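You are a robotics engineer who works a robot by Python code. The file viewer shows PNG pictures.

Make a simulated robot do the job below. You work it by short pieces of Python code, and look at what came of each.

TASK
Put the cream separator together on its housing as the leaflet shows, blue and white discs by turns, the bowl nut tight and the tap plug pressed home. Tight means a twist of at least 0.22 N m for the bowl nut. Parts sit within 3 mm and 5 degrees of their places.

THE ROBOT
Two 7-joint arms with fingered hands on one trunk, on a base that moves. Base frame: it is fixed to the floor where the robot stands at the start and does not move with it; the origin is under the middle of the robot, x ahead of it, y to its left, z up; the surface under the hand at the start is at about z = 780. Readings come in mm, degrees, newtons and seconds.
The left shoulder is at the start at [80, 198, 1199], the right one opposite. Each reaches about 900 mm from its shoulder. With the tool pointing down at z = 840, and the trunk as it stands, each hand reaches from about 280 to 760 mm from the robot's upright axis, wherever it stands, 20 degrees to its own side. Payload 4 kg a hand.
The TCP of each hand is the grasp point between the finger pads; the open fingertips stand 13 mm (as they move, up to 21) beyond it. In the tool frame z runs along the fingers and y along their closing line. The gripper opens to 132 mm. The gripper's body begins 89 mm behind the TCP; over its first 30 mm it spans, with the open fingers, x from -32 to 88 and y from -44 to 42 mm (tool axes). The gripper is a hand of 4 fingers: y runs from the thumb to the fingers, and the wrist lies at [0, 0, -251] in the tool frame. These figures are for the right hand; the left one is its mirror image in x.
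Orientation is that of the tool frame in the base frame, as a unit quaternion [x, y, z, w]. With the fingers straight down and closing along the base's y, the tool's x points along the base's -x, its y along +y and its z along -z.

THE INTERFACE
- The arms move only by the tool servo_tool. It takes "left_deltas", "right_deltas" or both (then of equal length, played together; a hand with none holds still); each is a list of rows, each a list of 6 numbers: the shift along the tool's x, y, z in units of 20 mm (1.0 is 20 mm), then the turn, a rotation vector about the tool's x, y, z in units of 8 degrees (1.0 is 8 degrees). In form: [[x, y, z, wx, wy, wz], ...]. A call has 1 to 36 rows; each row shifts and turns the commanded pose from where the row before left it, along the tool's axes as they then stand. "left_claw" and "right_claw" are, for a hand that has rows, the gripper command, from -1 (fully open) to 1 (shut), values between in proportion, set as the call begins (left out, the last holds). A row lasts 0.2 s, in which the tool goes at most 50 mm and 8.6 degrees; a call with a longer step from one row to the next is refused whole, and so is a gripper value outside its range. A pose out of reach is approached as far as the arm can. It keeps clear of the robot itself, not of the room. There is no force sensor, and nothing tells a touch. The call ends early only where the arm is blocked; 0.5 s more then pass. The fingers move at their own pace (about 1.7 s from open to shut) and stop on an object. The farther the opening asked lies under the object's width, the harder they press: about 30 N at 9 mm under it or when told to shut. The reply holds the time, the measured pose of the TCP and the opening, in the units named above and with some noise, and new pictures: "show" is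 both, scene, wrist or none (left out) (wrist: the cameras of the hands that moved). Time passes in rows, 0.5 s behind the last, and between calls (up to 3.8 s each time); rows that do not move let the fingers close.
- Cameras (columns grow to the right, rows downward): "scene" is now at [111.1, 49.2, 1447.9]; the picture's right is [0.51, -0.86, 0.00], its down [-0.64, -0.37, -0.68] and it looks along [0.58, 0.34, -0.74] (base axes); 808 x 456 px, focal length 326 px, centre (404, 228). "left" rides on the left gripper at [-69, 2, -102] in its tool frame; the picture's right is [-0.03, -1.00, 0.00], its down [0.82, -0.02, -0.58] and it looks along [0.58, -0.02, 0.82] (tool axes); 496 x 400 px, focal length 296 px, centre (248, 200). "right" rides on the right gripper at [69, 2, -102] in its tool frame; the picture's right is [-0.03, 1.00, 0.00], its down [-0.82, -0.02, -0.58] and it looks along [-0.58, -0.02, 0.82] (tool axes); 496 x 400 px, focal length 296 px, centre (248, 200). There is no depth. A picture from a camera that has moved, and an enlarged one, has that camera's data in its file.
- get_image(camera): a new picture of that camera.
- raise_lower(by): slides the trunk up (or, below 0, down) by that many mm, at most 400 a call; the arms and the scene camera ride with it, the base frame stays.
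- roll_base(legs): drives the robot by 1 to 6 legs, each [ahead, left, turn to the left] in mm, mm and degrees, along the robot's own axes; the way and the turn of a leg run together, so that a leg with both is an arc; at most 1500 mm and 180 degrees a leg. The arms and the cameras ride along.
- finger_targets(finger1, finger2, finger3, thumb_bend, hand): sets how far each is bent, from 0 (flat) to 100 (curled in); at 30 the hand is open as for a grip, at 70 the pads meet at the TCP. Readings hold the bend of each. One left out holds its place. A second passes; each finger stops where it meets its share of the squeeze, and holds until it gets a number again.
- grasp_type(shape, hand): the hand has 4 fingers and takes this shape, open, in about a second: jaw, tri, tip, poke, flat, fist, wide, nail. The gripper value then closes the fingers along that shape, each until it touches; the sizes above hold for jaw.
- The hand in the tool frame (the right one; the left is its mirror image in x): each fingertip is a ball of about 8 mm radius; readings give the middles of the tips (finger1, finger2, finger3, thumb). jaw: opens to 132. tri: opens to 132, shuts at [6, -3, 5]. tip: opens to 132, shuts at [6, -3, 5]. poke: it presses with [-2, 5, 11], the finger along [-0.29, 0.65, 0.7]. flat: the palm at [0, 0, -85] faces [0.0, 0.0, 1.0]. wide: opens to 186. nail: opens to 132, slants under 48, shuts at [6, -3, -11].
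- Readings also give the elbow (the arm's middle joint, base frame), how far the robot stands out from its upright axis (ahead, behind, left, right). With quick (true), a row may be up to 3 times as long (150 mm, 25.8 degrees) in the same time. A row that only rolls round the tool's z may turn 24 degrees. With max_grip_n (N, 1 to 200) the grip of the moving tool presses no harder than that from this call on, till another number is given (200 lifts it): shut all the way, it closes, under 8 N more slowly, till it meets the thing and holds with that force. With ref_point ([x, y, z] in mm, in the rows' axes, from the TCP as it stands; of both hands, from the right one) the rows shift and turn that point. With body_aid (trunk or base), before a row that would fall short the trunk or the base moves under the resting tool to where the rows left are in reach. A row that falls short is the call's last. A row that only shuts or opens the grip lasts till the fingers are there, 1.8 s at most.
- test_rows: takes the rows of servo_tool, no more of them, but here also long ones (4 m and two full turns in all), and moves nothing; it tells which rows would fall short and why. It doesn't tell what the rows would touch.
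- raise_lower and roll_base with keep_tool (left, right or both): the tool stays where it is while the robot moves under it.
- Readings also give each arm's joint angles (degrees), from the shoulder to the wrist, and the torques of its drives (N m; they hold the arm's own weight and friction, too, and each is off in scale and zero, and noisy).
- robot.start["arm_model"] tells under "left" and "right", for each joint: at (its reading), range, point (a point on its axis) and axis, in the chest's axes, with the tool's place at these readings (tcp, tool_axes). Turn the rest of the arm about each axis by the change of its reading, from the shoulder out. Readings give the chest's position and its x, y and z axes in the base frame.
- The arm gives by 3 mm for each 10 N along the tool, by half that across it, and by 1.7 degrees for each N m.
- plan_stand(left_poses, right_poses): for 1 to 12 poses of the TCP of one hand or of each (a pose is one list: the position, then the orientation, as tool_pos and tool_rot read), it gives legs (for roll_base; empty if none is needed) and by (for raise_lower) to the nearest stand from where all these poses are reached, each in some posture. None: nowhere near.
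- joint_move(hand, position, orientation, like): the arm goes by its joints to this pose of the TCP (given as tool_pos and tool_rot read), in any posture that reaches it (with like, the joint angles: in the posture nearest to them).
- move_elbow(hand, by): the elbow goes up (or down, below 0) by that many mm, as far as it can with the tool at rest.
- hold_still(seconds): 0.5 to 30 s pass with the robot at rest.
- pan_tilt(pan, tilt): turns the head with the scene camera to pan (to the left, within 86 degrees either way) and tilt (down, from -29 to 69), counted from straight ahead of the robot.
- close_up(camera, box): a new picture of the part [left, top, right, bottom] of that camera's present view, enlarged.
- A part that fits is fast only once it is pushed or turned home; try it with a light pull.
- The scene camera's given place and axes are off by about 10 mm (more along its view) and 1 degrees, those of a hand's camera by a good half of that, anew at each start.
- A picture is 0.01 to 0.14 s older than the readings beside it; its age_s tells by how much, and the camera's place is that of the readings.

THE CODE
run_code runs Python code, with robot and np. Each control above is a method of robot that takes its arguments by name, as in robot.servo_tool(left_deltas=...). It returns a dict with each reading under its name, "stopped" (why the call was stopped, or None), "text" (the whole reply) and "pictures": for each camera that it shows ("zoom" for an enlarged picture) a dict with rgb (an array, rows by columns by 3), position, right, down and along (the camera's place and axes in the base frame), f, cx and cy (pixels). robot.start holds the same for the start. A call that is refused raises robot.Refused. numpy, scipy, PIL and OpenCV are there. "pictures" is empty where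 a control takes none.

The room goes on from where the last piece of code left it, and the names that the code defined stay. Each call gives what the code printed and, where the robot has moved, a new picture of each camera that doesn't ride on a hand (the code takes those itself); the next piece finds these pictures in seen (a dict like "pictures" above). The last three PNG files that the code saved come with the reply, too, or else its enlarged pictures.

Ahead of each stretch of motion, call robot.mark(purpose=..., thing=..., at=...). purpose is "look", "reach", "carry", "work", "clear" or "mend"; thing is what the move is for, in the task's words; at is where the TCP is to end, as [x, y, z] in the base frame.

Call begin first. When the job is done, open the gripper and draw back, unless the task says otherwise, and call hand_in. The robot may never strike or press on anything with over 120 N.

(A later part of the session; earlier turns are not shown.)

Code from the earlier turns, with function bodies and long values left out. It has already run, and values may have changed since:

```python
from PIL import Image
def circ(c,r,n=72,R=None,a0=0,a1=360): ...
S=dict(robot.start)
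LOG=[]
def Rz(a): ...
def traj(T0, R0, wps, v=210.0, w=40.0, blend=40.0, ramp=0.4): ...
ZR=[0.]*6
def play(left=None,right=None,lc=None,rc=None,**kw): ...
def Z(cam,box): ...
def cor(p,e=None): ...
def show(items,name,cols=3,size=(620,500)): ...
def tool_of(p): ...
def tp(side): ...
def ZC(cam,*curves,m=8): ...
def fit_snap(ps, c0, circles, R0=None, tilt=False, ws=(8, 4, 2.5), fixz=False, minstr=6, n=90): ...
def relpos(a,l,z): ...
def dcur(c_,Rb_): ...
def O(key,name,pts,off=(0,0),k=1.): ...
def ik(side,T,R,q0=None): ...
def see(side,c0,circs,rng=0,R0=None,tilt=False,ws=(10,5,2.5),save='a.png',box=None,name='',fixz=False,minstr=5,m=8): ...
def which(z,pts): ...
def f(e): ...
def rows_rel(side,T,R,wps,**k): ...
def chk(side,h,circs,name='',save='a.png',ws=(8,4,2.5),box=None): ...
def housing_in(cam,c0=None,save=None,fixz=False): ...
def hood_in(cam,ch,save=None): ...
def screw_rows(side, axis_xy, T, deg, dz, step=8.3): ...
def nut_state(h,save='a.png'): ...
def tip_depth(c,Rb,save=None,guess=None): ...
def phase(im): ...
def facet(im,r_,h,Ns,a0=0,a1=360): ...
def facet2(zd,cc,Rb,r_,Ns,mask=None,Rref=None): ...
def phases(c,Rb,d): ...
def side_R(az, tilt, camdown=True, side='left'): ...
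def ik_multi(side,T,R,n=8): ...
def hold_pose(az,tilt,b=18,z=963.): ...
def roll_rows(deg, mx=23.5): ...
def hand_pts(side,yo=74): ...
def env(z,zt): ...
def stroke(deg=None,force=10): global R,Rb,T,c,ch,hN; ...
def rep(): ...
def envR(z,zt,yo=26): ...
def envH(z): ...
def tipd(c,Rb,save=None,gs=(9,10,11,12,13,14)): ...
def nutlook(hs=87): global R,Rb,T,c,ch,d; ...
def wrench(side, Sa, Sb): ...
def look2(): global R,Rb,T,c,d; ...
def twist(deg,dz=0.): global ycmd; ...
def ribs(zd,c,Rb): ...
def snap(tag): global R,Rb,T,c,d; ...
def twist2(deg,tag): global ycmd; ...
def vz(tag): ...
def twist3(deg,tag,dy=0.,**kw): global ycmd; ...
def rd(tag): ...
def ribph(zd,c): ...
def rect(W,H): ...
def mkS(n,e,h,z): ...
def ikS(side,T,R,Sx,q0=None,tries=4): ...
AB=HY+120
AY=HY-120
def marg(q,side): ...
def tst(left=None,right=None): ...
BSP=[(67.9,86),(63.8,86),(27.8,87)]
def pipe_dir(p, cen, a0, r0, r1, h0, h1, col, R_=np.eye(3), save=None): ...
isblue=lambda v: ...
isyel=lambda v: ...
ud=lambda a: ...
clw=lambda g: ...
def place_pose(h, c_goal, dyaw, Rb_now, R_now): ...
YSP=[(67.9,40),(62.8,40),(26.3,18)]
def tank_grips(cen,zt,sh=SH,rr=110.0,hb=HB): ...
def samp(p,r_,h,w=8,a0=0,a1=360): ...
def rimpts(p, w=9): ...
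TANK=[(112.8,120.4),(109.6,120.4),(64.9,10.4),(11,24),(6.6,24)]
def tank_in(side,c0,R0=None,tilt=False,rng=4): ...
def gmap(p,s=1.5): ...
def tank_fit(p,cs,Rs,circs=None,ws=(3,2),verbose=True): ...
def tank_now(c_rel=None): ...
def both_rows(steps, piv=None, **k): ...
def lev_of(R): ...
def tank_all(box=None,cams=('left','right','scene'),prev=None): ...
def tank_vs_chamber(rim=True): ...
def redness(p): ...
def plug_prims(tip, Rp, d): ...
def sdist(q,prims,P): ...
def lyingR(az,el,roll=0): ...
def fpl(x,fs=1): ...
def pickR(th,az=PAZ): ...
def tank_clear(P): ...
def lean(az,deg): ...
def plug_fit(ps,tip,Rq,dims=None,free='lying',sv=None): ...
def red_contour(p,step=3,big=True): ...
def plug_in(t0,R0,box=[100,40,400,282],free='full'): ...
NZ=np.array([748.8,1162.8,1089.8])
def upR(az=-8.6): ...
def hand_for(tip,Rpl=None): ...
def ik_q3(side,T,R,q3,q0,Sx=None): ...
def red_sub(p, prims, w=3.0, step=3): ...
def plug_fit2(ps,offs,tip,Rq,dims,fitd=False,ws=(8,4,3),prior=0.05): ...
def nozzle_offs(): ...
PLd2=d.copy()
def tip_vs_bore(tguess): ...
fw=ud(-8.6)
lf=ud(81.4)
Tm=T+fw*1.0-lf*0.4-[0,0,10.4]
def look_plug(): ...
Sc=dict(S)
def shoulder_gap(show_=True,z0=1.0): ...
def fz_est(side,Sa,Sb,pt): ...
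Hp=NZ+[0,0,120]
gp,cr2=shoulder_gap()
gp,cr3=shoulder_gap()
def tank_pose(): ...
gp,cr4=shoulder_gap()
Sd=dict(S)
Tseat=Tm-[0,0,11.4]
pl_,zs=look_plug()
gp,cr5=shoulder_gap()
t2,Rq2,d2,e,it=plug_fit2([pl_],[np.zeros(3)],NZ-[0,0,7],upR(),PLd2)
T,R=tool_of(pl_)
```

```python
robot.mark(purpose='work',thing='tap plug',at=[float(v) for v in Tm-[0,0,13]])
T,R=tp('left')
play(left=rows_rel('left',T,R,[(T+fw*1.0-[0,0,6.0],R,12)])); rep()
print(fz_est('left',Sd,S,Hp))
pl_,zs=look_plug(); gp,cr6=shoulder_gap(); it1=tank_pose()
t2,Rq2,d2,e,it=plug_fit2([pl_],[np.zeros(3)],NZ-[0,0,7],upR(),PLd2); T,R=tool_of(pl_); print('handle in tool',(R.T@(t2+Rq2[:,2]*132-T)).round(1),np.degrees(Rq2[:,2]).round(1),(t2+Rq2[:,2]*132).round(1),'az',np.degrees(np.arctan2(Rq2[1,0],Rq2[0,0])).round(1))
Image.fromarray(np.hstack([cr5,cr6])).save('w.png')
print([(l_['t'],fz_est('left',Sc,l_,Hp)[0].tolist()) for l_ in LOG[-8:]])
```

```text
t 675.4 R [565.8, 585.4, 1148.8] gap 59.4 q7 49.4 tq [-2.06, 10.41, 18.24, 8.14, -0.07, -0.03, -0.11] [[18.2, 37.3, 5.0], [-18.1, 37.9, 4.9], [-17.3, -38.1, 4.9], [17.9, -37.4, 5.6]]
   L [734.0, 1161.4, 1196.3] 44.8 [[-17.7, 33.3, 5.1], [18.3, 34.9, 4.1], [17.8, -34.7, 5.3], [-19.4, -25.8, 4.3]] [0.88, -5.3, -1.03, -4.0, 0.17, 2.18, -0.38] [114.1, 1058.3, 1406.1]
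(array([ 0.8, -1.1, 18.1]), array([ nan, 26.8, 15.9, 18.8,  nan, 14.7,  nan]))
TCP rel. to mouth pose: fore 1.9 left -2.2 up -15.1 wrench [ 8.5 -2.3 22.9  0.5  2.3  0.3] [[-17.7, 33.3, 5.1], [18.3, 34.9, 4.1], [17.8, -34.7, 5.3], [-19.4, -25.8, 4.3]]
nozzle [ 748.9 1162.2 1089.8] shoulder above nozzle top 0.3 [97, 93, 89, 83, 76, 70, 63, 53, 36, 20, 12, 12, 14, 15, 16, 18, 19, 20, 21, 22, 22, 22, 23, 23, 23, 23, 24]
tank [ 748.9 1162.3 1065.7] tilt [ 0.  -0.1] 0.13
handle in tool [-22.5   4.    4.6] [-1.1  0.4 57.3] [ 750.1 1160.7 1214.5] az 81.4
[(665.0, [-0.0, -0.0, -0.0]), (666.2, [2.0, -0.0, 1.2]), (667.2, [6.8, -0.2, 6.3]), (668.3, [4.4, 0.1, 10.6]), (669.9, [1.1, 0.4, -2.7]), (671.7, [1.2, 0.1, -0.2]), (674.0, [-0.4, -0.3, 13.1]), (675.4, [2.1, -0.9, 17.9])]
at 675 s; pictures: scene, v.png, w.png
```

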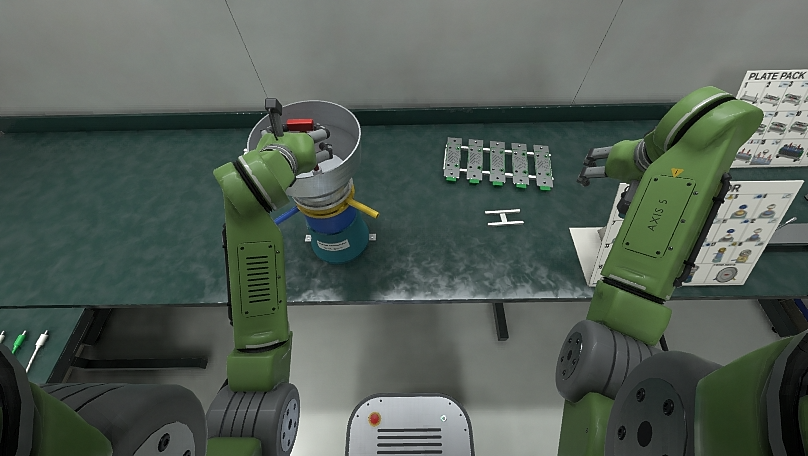

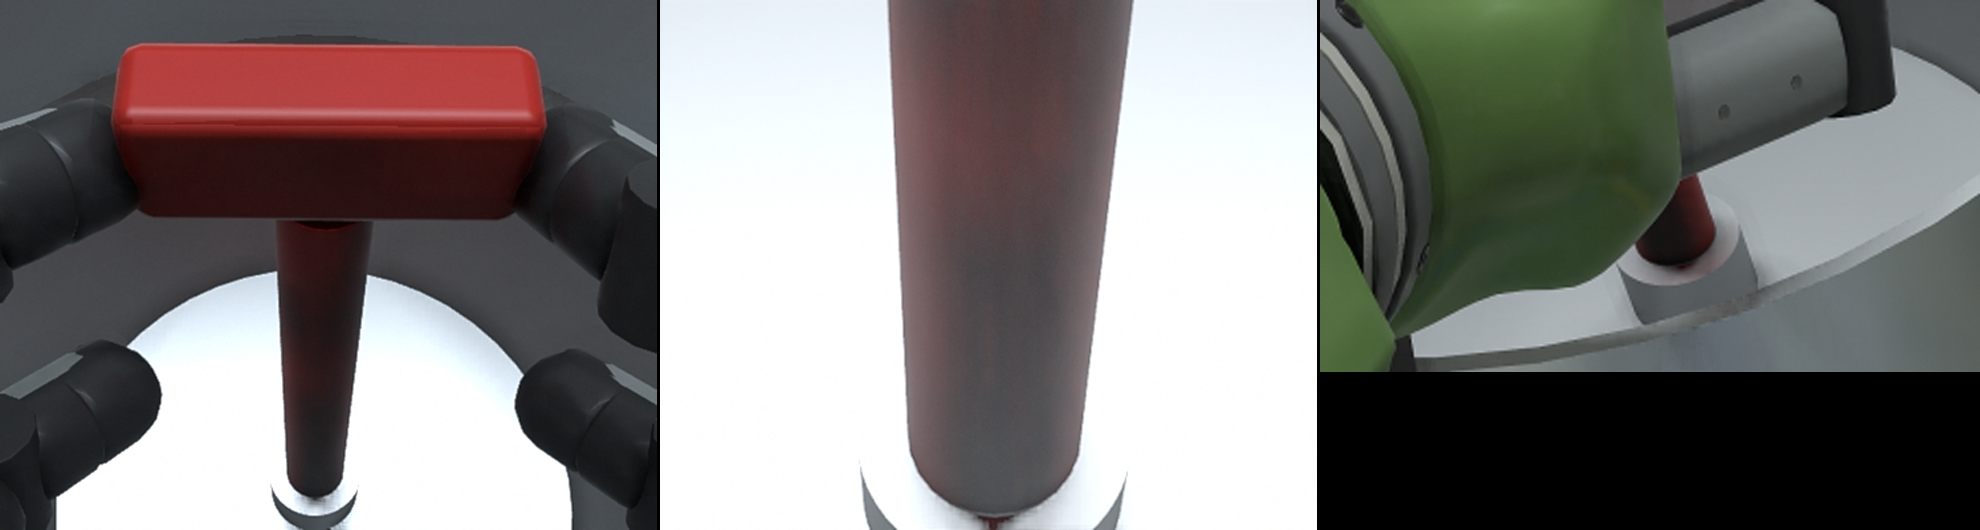

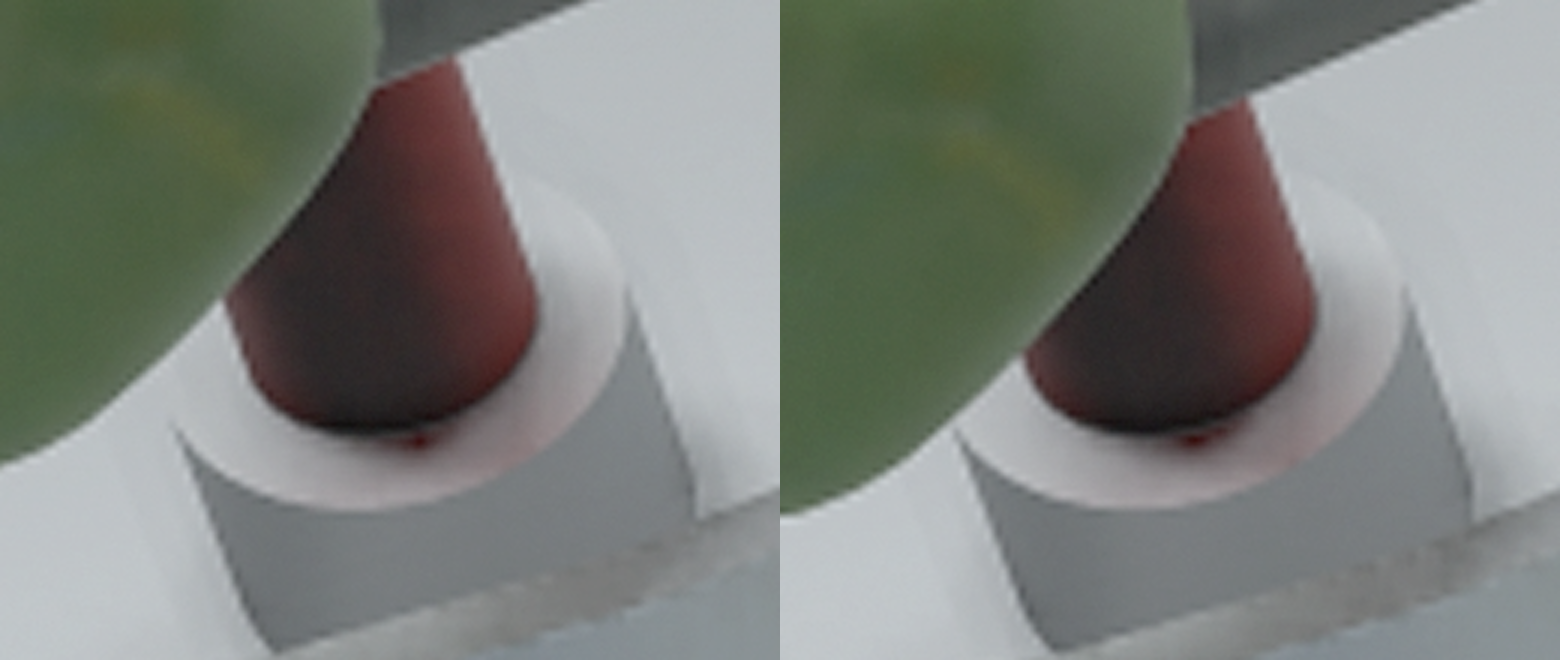

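```python
T,R=tp('left')
play(left=rows_rel('left',T,R,[(T-fw*8.0+[0,0,20.2],R,22)])); rep()
print(fz_est('left',Sd,S,Hp),fz_est('left',Sc,S,Hp))
pl_,zs=look_plug(); gp,cr7=shoulder_gap(); it1=tank_pose()
t2,Rq2,d2,e,it=plug_fit2([pl_],[np.zeros(3)],NZ-[0,0,7],upR(),PLd2); T,R=tool_of(pl_); print('handle in tool',(R.T@(t2+Rq2[:,2]*132-T)).round(1),np.degrees(Rq2[:,2]).round(1),(t2+Rq2[:,2]*132).round(1),'az',np.degrees(np.arctan2(Rq2[1,0],Rq2[0,0])).round(1))
Image.fromarray(np.hstack([cr6,cr7])).save('w.png')
```

```text
t 677.1 R [570.7, 585.3, 1145.0] gap 59.4 q7 49.4 tq [-1.22, 10.14, 18.91, 8.53, -0.06, 0.04, -0.22] [[18.2, 37.3, 5.0], [-18.1, 37.9, 4.9], [-17.3, -38.1, 4.9], [17.9, -37.4, 5.6]]
   L [734.0, 1162.4, 1199.8] 45.1 [[-17.7, 33.3, 5.1], [18.3, 34.9, 4.1], [17.8, -34.7, 5.3], [-18.9, -26.4, 4.7]] [1.36, 12.79, 10.77, 6.91, -0.29, -1.42, -0.5] [119.6, 1058.2, 1405.3]
(array([-2.8, -0.7, -3.3]), array([ nan, -7.1, -2.9, -3.2,  nan, -3.8,  nan])) (array([-1.6, -0.6, -3.5]), array([ nan, -6.1, -3.5, -3.2,  nan, -3.6,  nan]))
TCP rel. to mouth pose: fore 2.3 left 1.0 up -12.4 wrench [-3.6 -1.2 -5.1 -0.1 -0.8  0.2] [[-17.7, 33.3, 5.1], [18.3, 34.9, 4.1], [17.8, -34.7, 5.3], [-18.9, -26.4, 4.7]]
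nozzle [ 749.1 1162.2 1089.8] shoulder above nozzle top 0.4 [97, 93, 89, 82, 75, 69, 61, 52, 37, 21, 13, 12, 14, 16, 17, 18, 19, 20, 21, 22, 22, 23, 23, 23, 23, 23, 23]
tank [ 749.4 1162.4 1065.4] tilt [-0.  -0.1] 0.13
handle in tool [-21.    3.5   5.9] [-0.5  0.4 57.3] [ 751.8 1163.2 1214.6] az 81.3
at 677 s; pictures: scene, v.png, w.png
```

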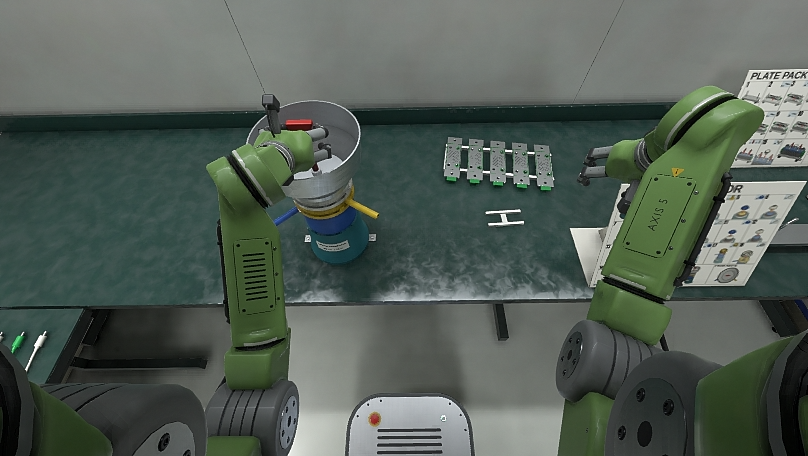

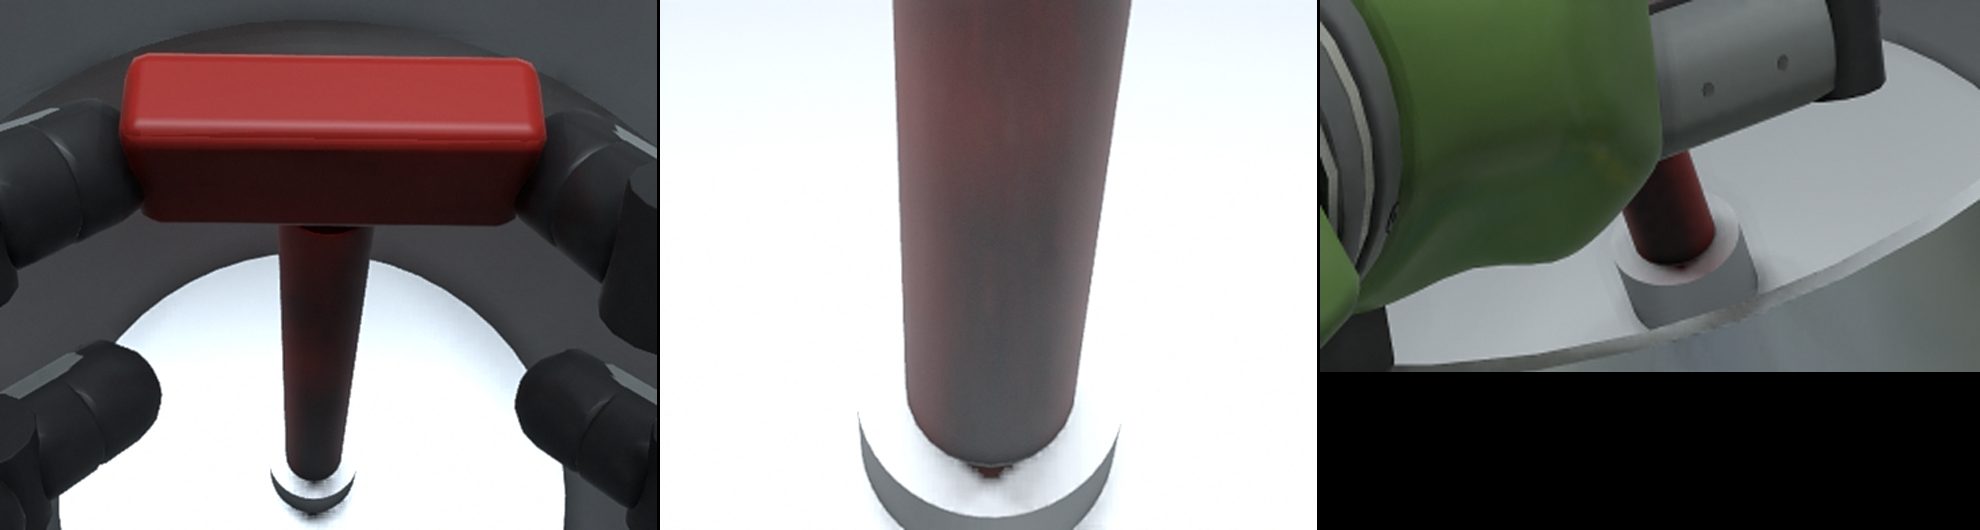

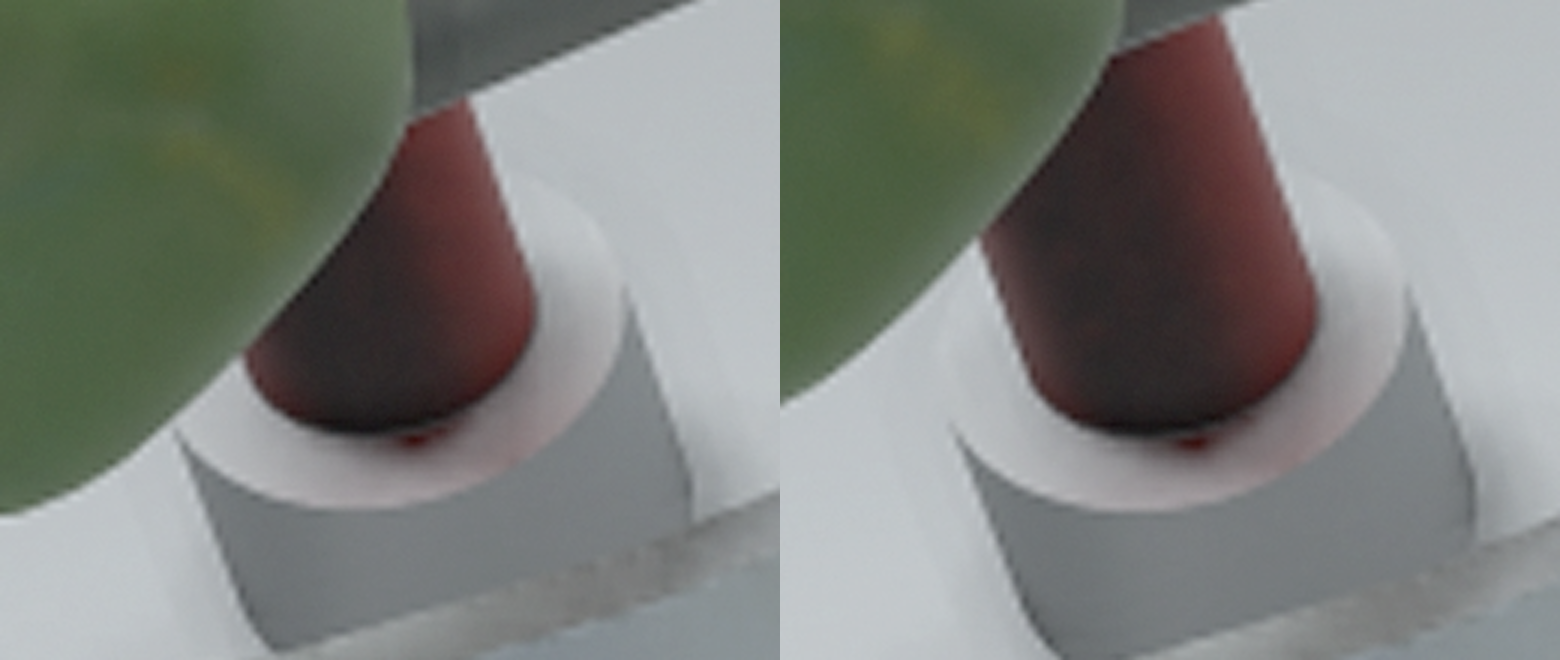

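```python
T,R=tp('left')
robot.mark(purpose='clear',thing='tap plug',at=[float(v) for v in relpos(470,380,1230)])
play(left=rows_rel('left',T,R,[(T+fw*0.5-lf*0.5-[0,0,6.5],R,14)])); print(fz_est('left',Sd,S,Hp)[0])
play(left=[ZR],lc=clw(76)); rep()
T,R=tp('left')
wps=[(T-R[:,2]*30+[0,0,28],R,90),(relpos(540,300,1275),Rz(8)@R,160),(relpos(500,400,1230),lean(-8.6+20,-15)@Rz(20)@R,160)]
rows=rows_rel('left',T,R,wps,blend=22)
HP_=hand_pts('left',46); cl=[]
for p,Q in traj(T,R,wps,blend=22):
    P=HP_[:,:3]@Q.T+p; dpl=np.hypot(np.maximum(np.abs((P-NZ)@fw)-7,0),np.hypot(np.maximum(np.abs((P-NZ)@lf)-24,0),np.maximum(P[:,2]-1221,0)))
    cl.append((int((tank_clear(P)-HP_[:,3]).min()),int((dpl-HP_[:,3]).min())))
print(cl); ok=tst(rows)
pl_=Z('left',[120,80,390,298]); Image.fromarray(pl_['rgb']).save('v.png')
```

```text
[0.8 0.1 3.7]
t 679.5 R [570.8, 585.8, 1146.9] gap 59.4 q7 49.4 tq [-2.31, 10.6, 19.6, 8.05, -0.18, -0.05, -0.23] [[18.2, 37.3, 5.0], [-18.1, 37.9, 4.9], [-17.3, -38.1, 4.9], [17.9, -37.4, 5.6]]
   L [733.7, 1162.0, 1195.8] 77.0 [[-18.4, 46.5, 5.5], [17.7, 46.6, 5.0], [18.2, -46.9, 5.0], [-19.2, -45.9, 5.1]] [0.69, 9.3, 8.51, 5.42, -0.04, -0.62, -0.42] [119.2, 1058.3, 1405.4]
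[(14, 8), (19, 9), (32, 20), (42, 34), (40, 40), (52, 48), (62, 62), (52, 80), (45, 100), (51, 122), (64, 139), (69, 145)]
12 rows: every row is in reach
at 680 s; pictures: scene, v.png
```

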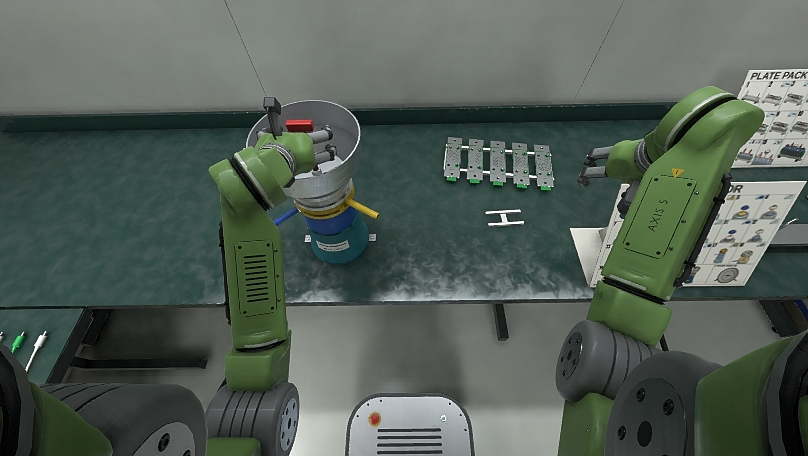

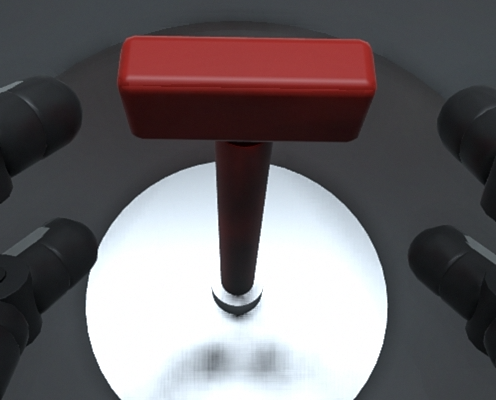

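```python
T,R=tp('left')
wps=[(T-R[:,2]*26+[0,0,32],R,90),(relpos(585,290,1285),Rz(6)@R,160),(relpos(570,440,1260),lean(-8.6+20,-18)@Rz(20)@R,160)]
q=None; cl=[]
for i,(p,Q) in enumerate(traj(T,R,wps,blend=22)):
    q,e=ik('left',p,Q,q); P=HP_[:,:3]@Q.T+p; dpl=np.hypot(np.maximum(np.abs((P-NZ)@fw)-7,0),np.hypot(np.maximum(np.abs((P-NZ)@lf)-24,0),np.maximum(P[:,2]-1221,0)))
    cl.append((int((tank_clear(P)-HP_[:,3]).min()),int((dpl-HP_[:,3]).min()),int(q[0]),int(q[1])))
print(cl)
rows=rows_rel('left',T,R,wps,blend=22)
if tst(rows) and min(c_[0] for c_ in cl)>8 and min(c_[1] for c_ in cl)>4:
    robot.mark(purpose='clear',thing='tap plug',at=[float(v) for v in wps[-1][0]])
    play(left=rows); rep(); print(S['left_joint angles'])
    it1=tank_pose(); gp,cr8=shoulder_gap()
    zp=ZC('scene',circ(NZ,30),circ(NZ+[0,0,135],35),m=2)
    t2,Rq2,d2,e,it=plug_fit2([zp],[np.zeros(3)],NZ-[0,0,12],upR(),PLd2,prior=0.3); print('plug tip',t2.round(1),'axis',np.degrees(Rq2[:,2]).round(1),'az',np.degrees(np.arctan2(Rq2[1,0],Rq2[0,0])).round(1),e)
    za=ZC('scene',circ([749,1163,1225],130),circ([749,1163,780],130),m=3)
    show([(za,[],[]),it[0]],'v.png',size=(980,560))
```

```text
[(14, 8, 0, -33), (20, 9, 0, -34), (33, 19, 0, -35), (47, 27, 1, -35), (49, 25, 6, -33), (59, 30, 10, -31), (74, 41, 14, -28), (72, 59, 17, -25), (62, 82, 21, -22), (62, 105, 24, -18), (74, 130, 27, -13), (88, 148, 29, -9), (94, 154, 29, -8)]
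13 rows: every row is in reach
t 683.1 R [570.2, 586.3, 1146.6] gap 59.4 q7 49.3 tq [-1.87, 9.91, 18.82, 8.26, -0.11, -0.08, -0.13] [[18.2, 37.3, 5.0], [-18.1, 37.9, 4.9], [-17.3, -38.1, 4.9], [17.9, -37.4, 5.6]]
   L [747.8, 1409.1, 1259.4] 76.8 [[-18.4, 46.5, 5.5], [18.0, 45.7, 5.4], [17.9, -46.4, 4.7], [-19.2, -45.9, 5.1]] [0.36, 15.77, 9.36, 4.3, -0.06, -0.36, -0.32] [119.7, 1058.6, 1405.8]
[29.0, -8.1, 88.0, 58.1, 145.3, 118.9, -137.3]
tank [ 750.1 1162.5 1065.8] tilt [-0.1  0. ] 0.17
nozzle [ 750.1 1162.7 1089.8] shoulder above nozzle top 0.4 [97, 94, 89, 83, 77, 71, 65, 56, 42, 25, 15, 12, 14, 15, 17, 18, 20, 21, 22, 22, 23, 23, 23, 24, 24, 24, 24]
plug tip [ 755.2 1163.7 1078.9] axis [-1.4 -0.3 57.3] az 81.8 0.17103437280727007
at 683 s; pictures: scene, v.png
```

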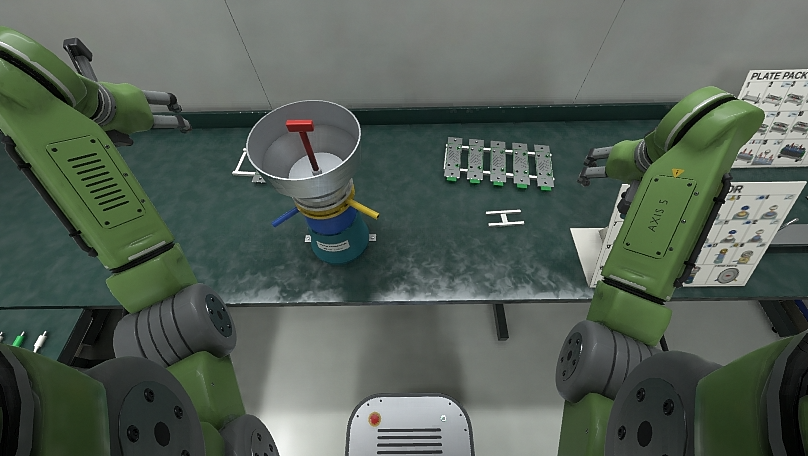

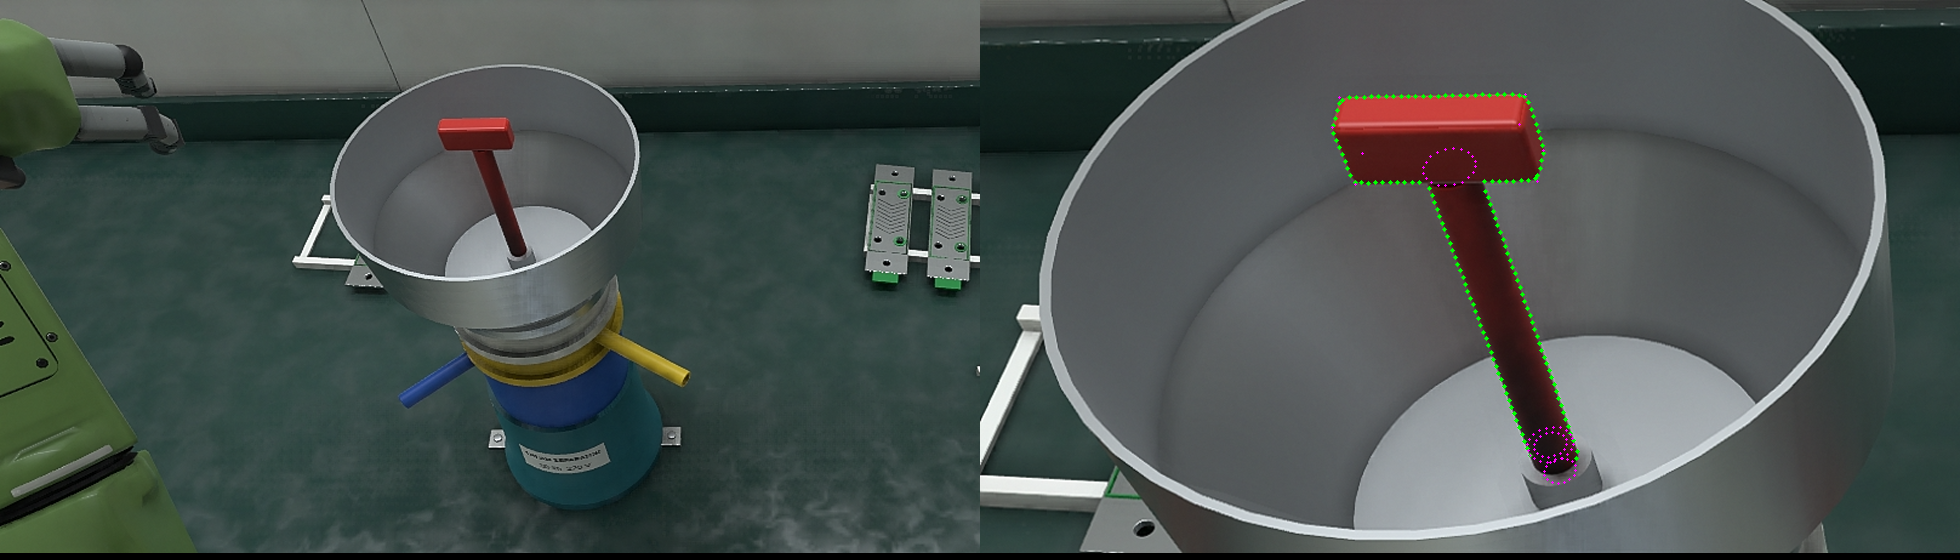

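```python
print(BSP,YSP)
zb=ZC('scene',circ([749,1163,1070],150),circ([749,1163,860],150),m=1); q=cor(zb); az=np.degrees(np.arctan2(*(q['position']-NZ)[[1,0]]))
gs=[]
for nm,z,cs_ in (('tank skirt',1065.7,[(73.9,0,az-30,az+30)]),('chamber skirt',1032.4,[(73.9,0,az-70,az+70)]),('yellow skirt',998.6,[(73.9,0,az-70,az+35)])):
    c2,R2,e2,g2=fit_snap(zb,[749.5,1162.6,z],cs_,ws=(4,3),minstr=3,n=90,fixz=True); print(nm,c2.round(1),round(e2,2),len(g2[0][1])); gs.append(g2[0][1])
print('blue',pipe_dir(zb,np.array([749.5,1162.8,919]),AB,92,135,62,57,isblue),'wanted',AB)
print('yellow',pipe_dir(zb,np.array([749.5,1162.8,998.6]),AY,92,148,19,13.5,isyel),'wanted',AY)
zl=Z('scene',[570,160,808,300])
show([(zb,gs,[]),(zl,[],[])],'v.png',size=(980,560))
```

```text
[(67.9, 86), (63.8, 86), (27.8, 87)] [(67.9, 40), (62.8, 40), (26.3, 18)]
tank skirt [ 750.2 1163.2 1065.7] 0.12 86
chamber skirt [ 748.9 1162.5 1032.4] 0.08 87
yellow skirt [ 748.9 1163.   998.6] 0.05 90
pipe [109.4 109.6 109.9 110.2 110.5 110.7 110.9 111.2 111.3 111.5 111.7 111.9] width 18.1
blue 111.45631284593512 wanted 111.4
pipe [-128.8 -128.7 -128.8 -128.7 -128.7 -128.7 -128.7 -128.6 -128.6 -128.5 -128.5 -128.4] width 15.5
yellow -128.54803319576013 wanted -128.6
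at 683 s; pictures: v.png
```

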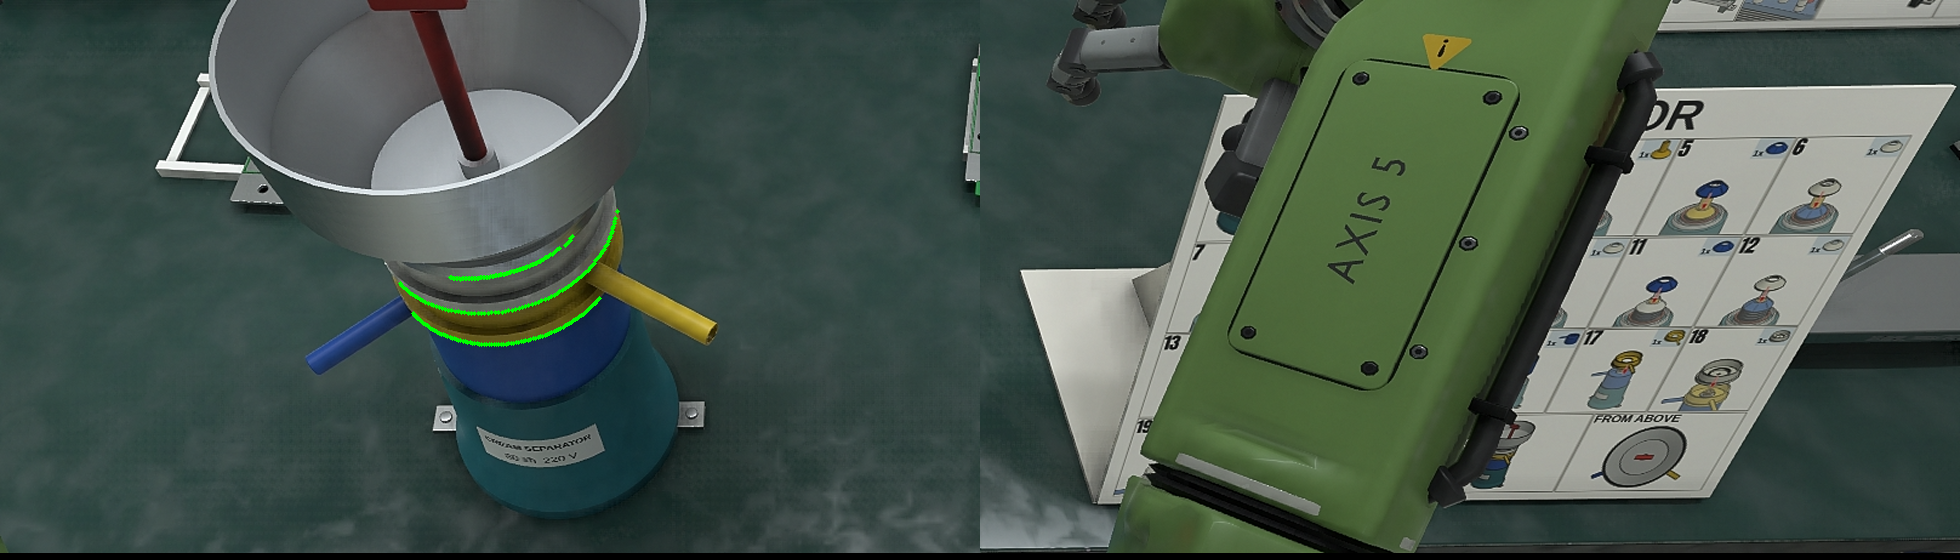

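Request:
hand_in()

```text
Handed in.
```

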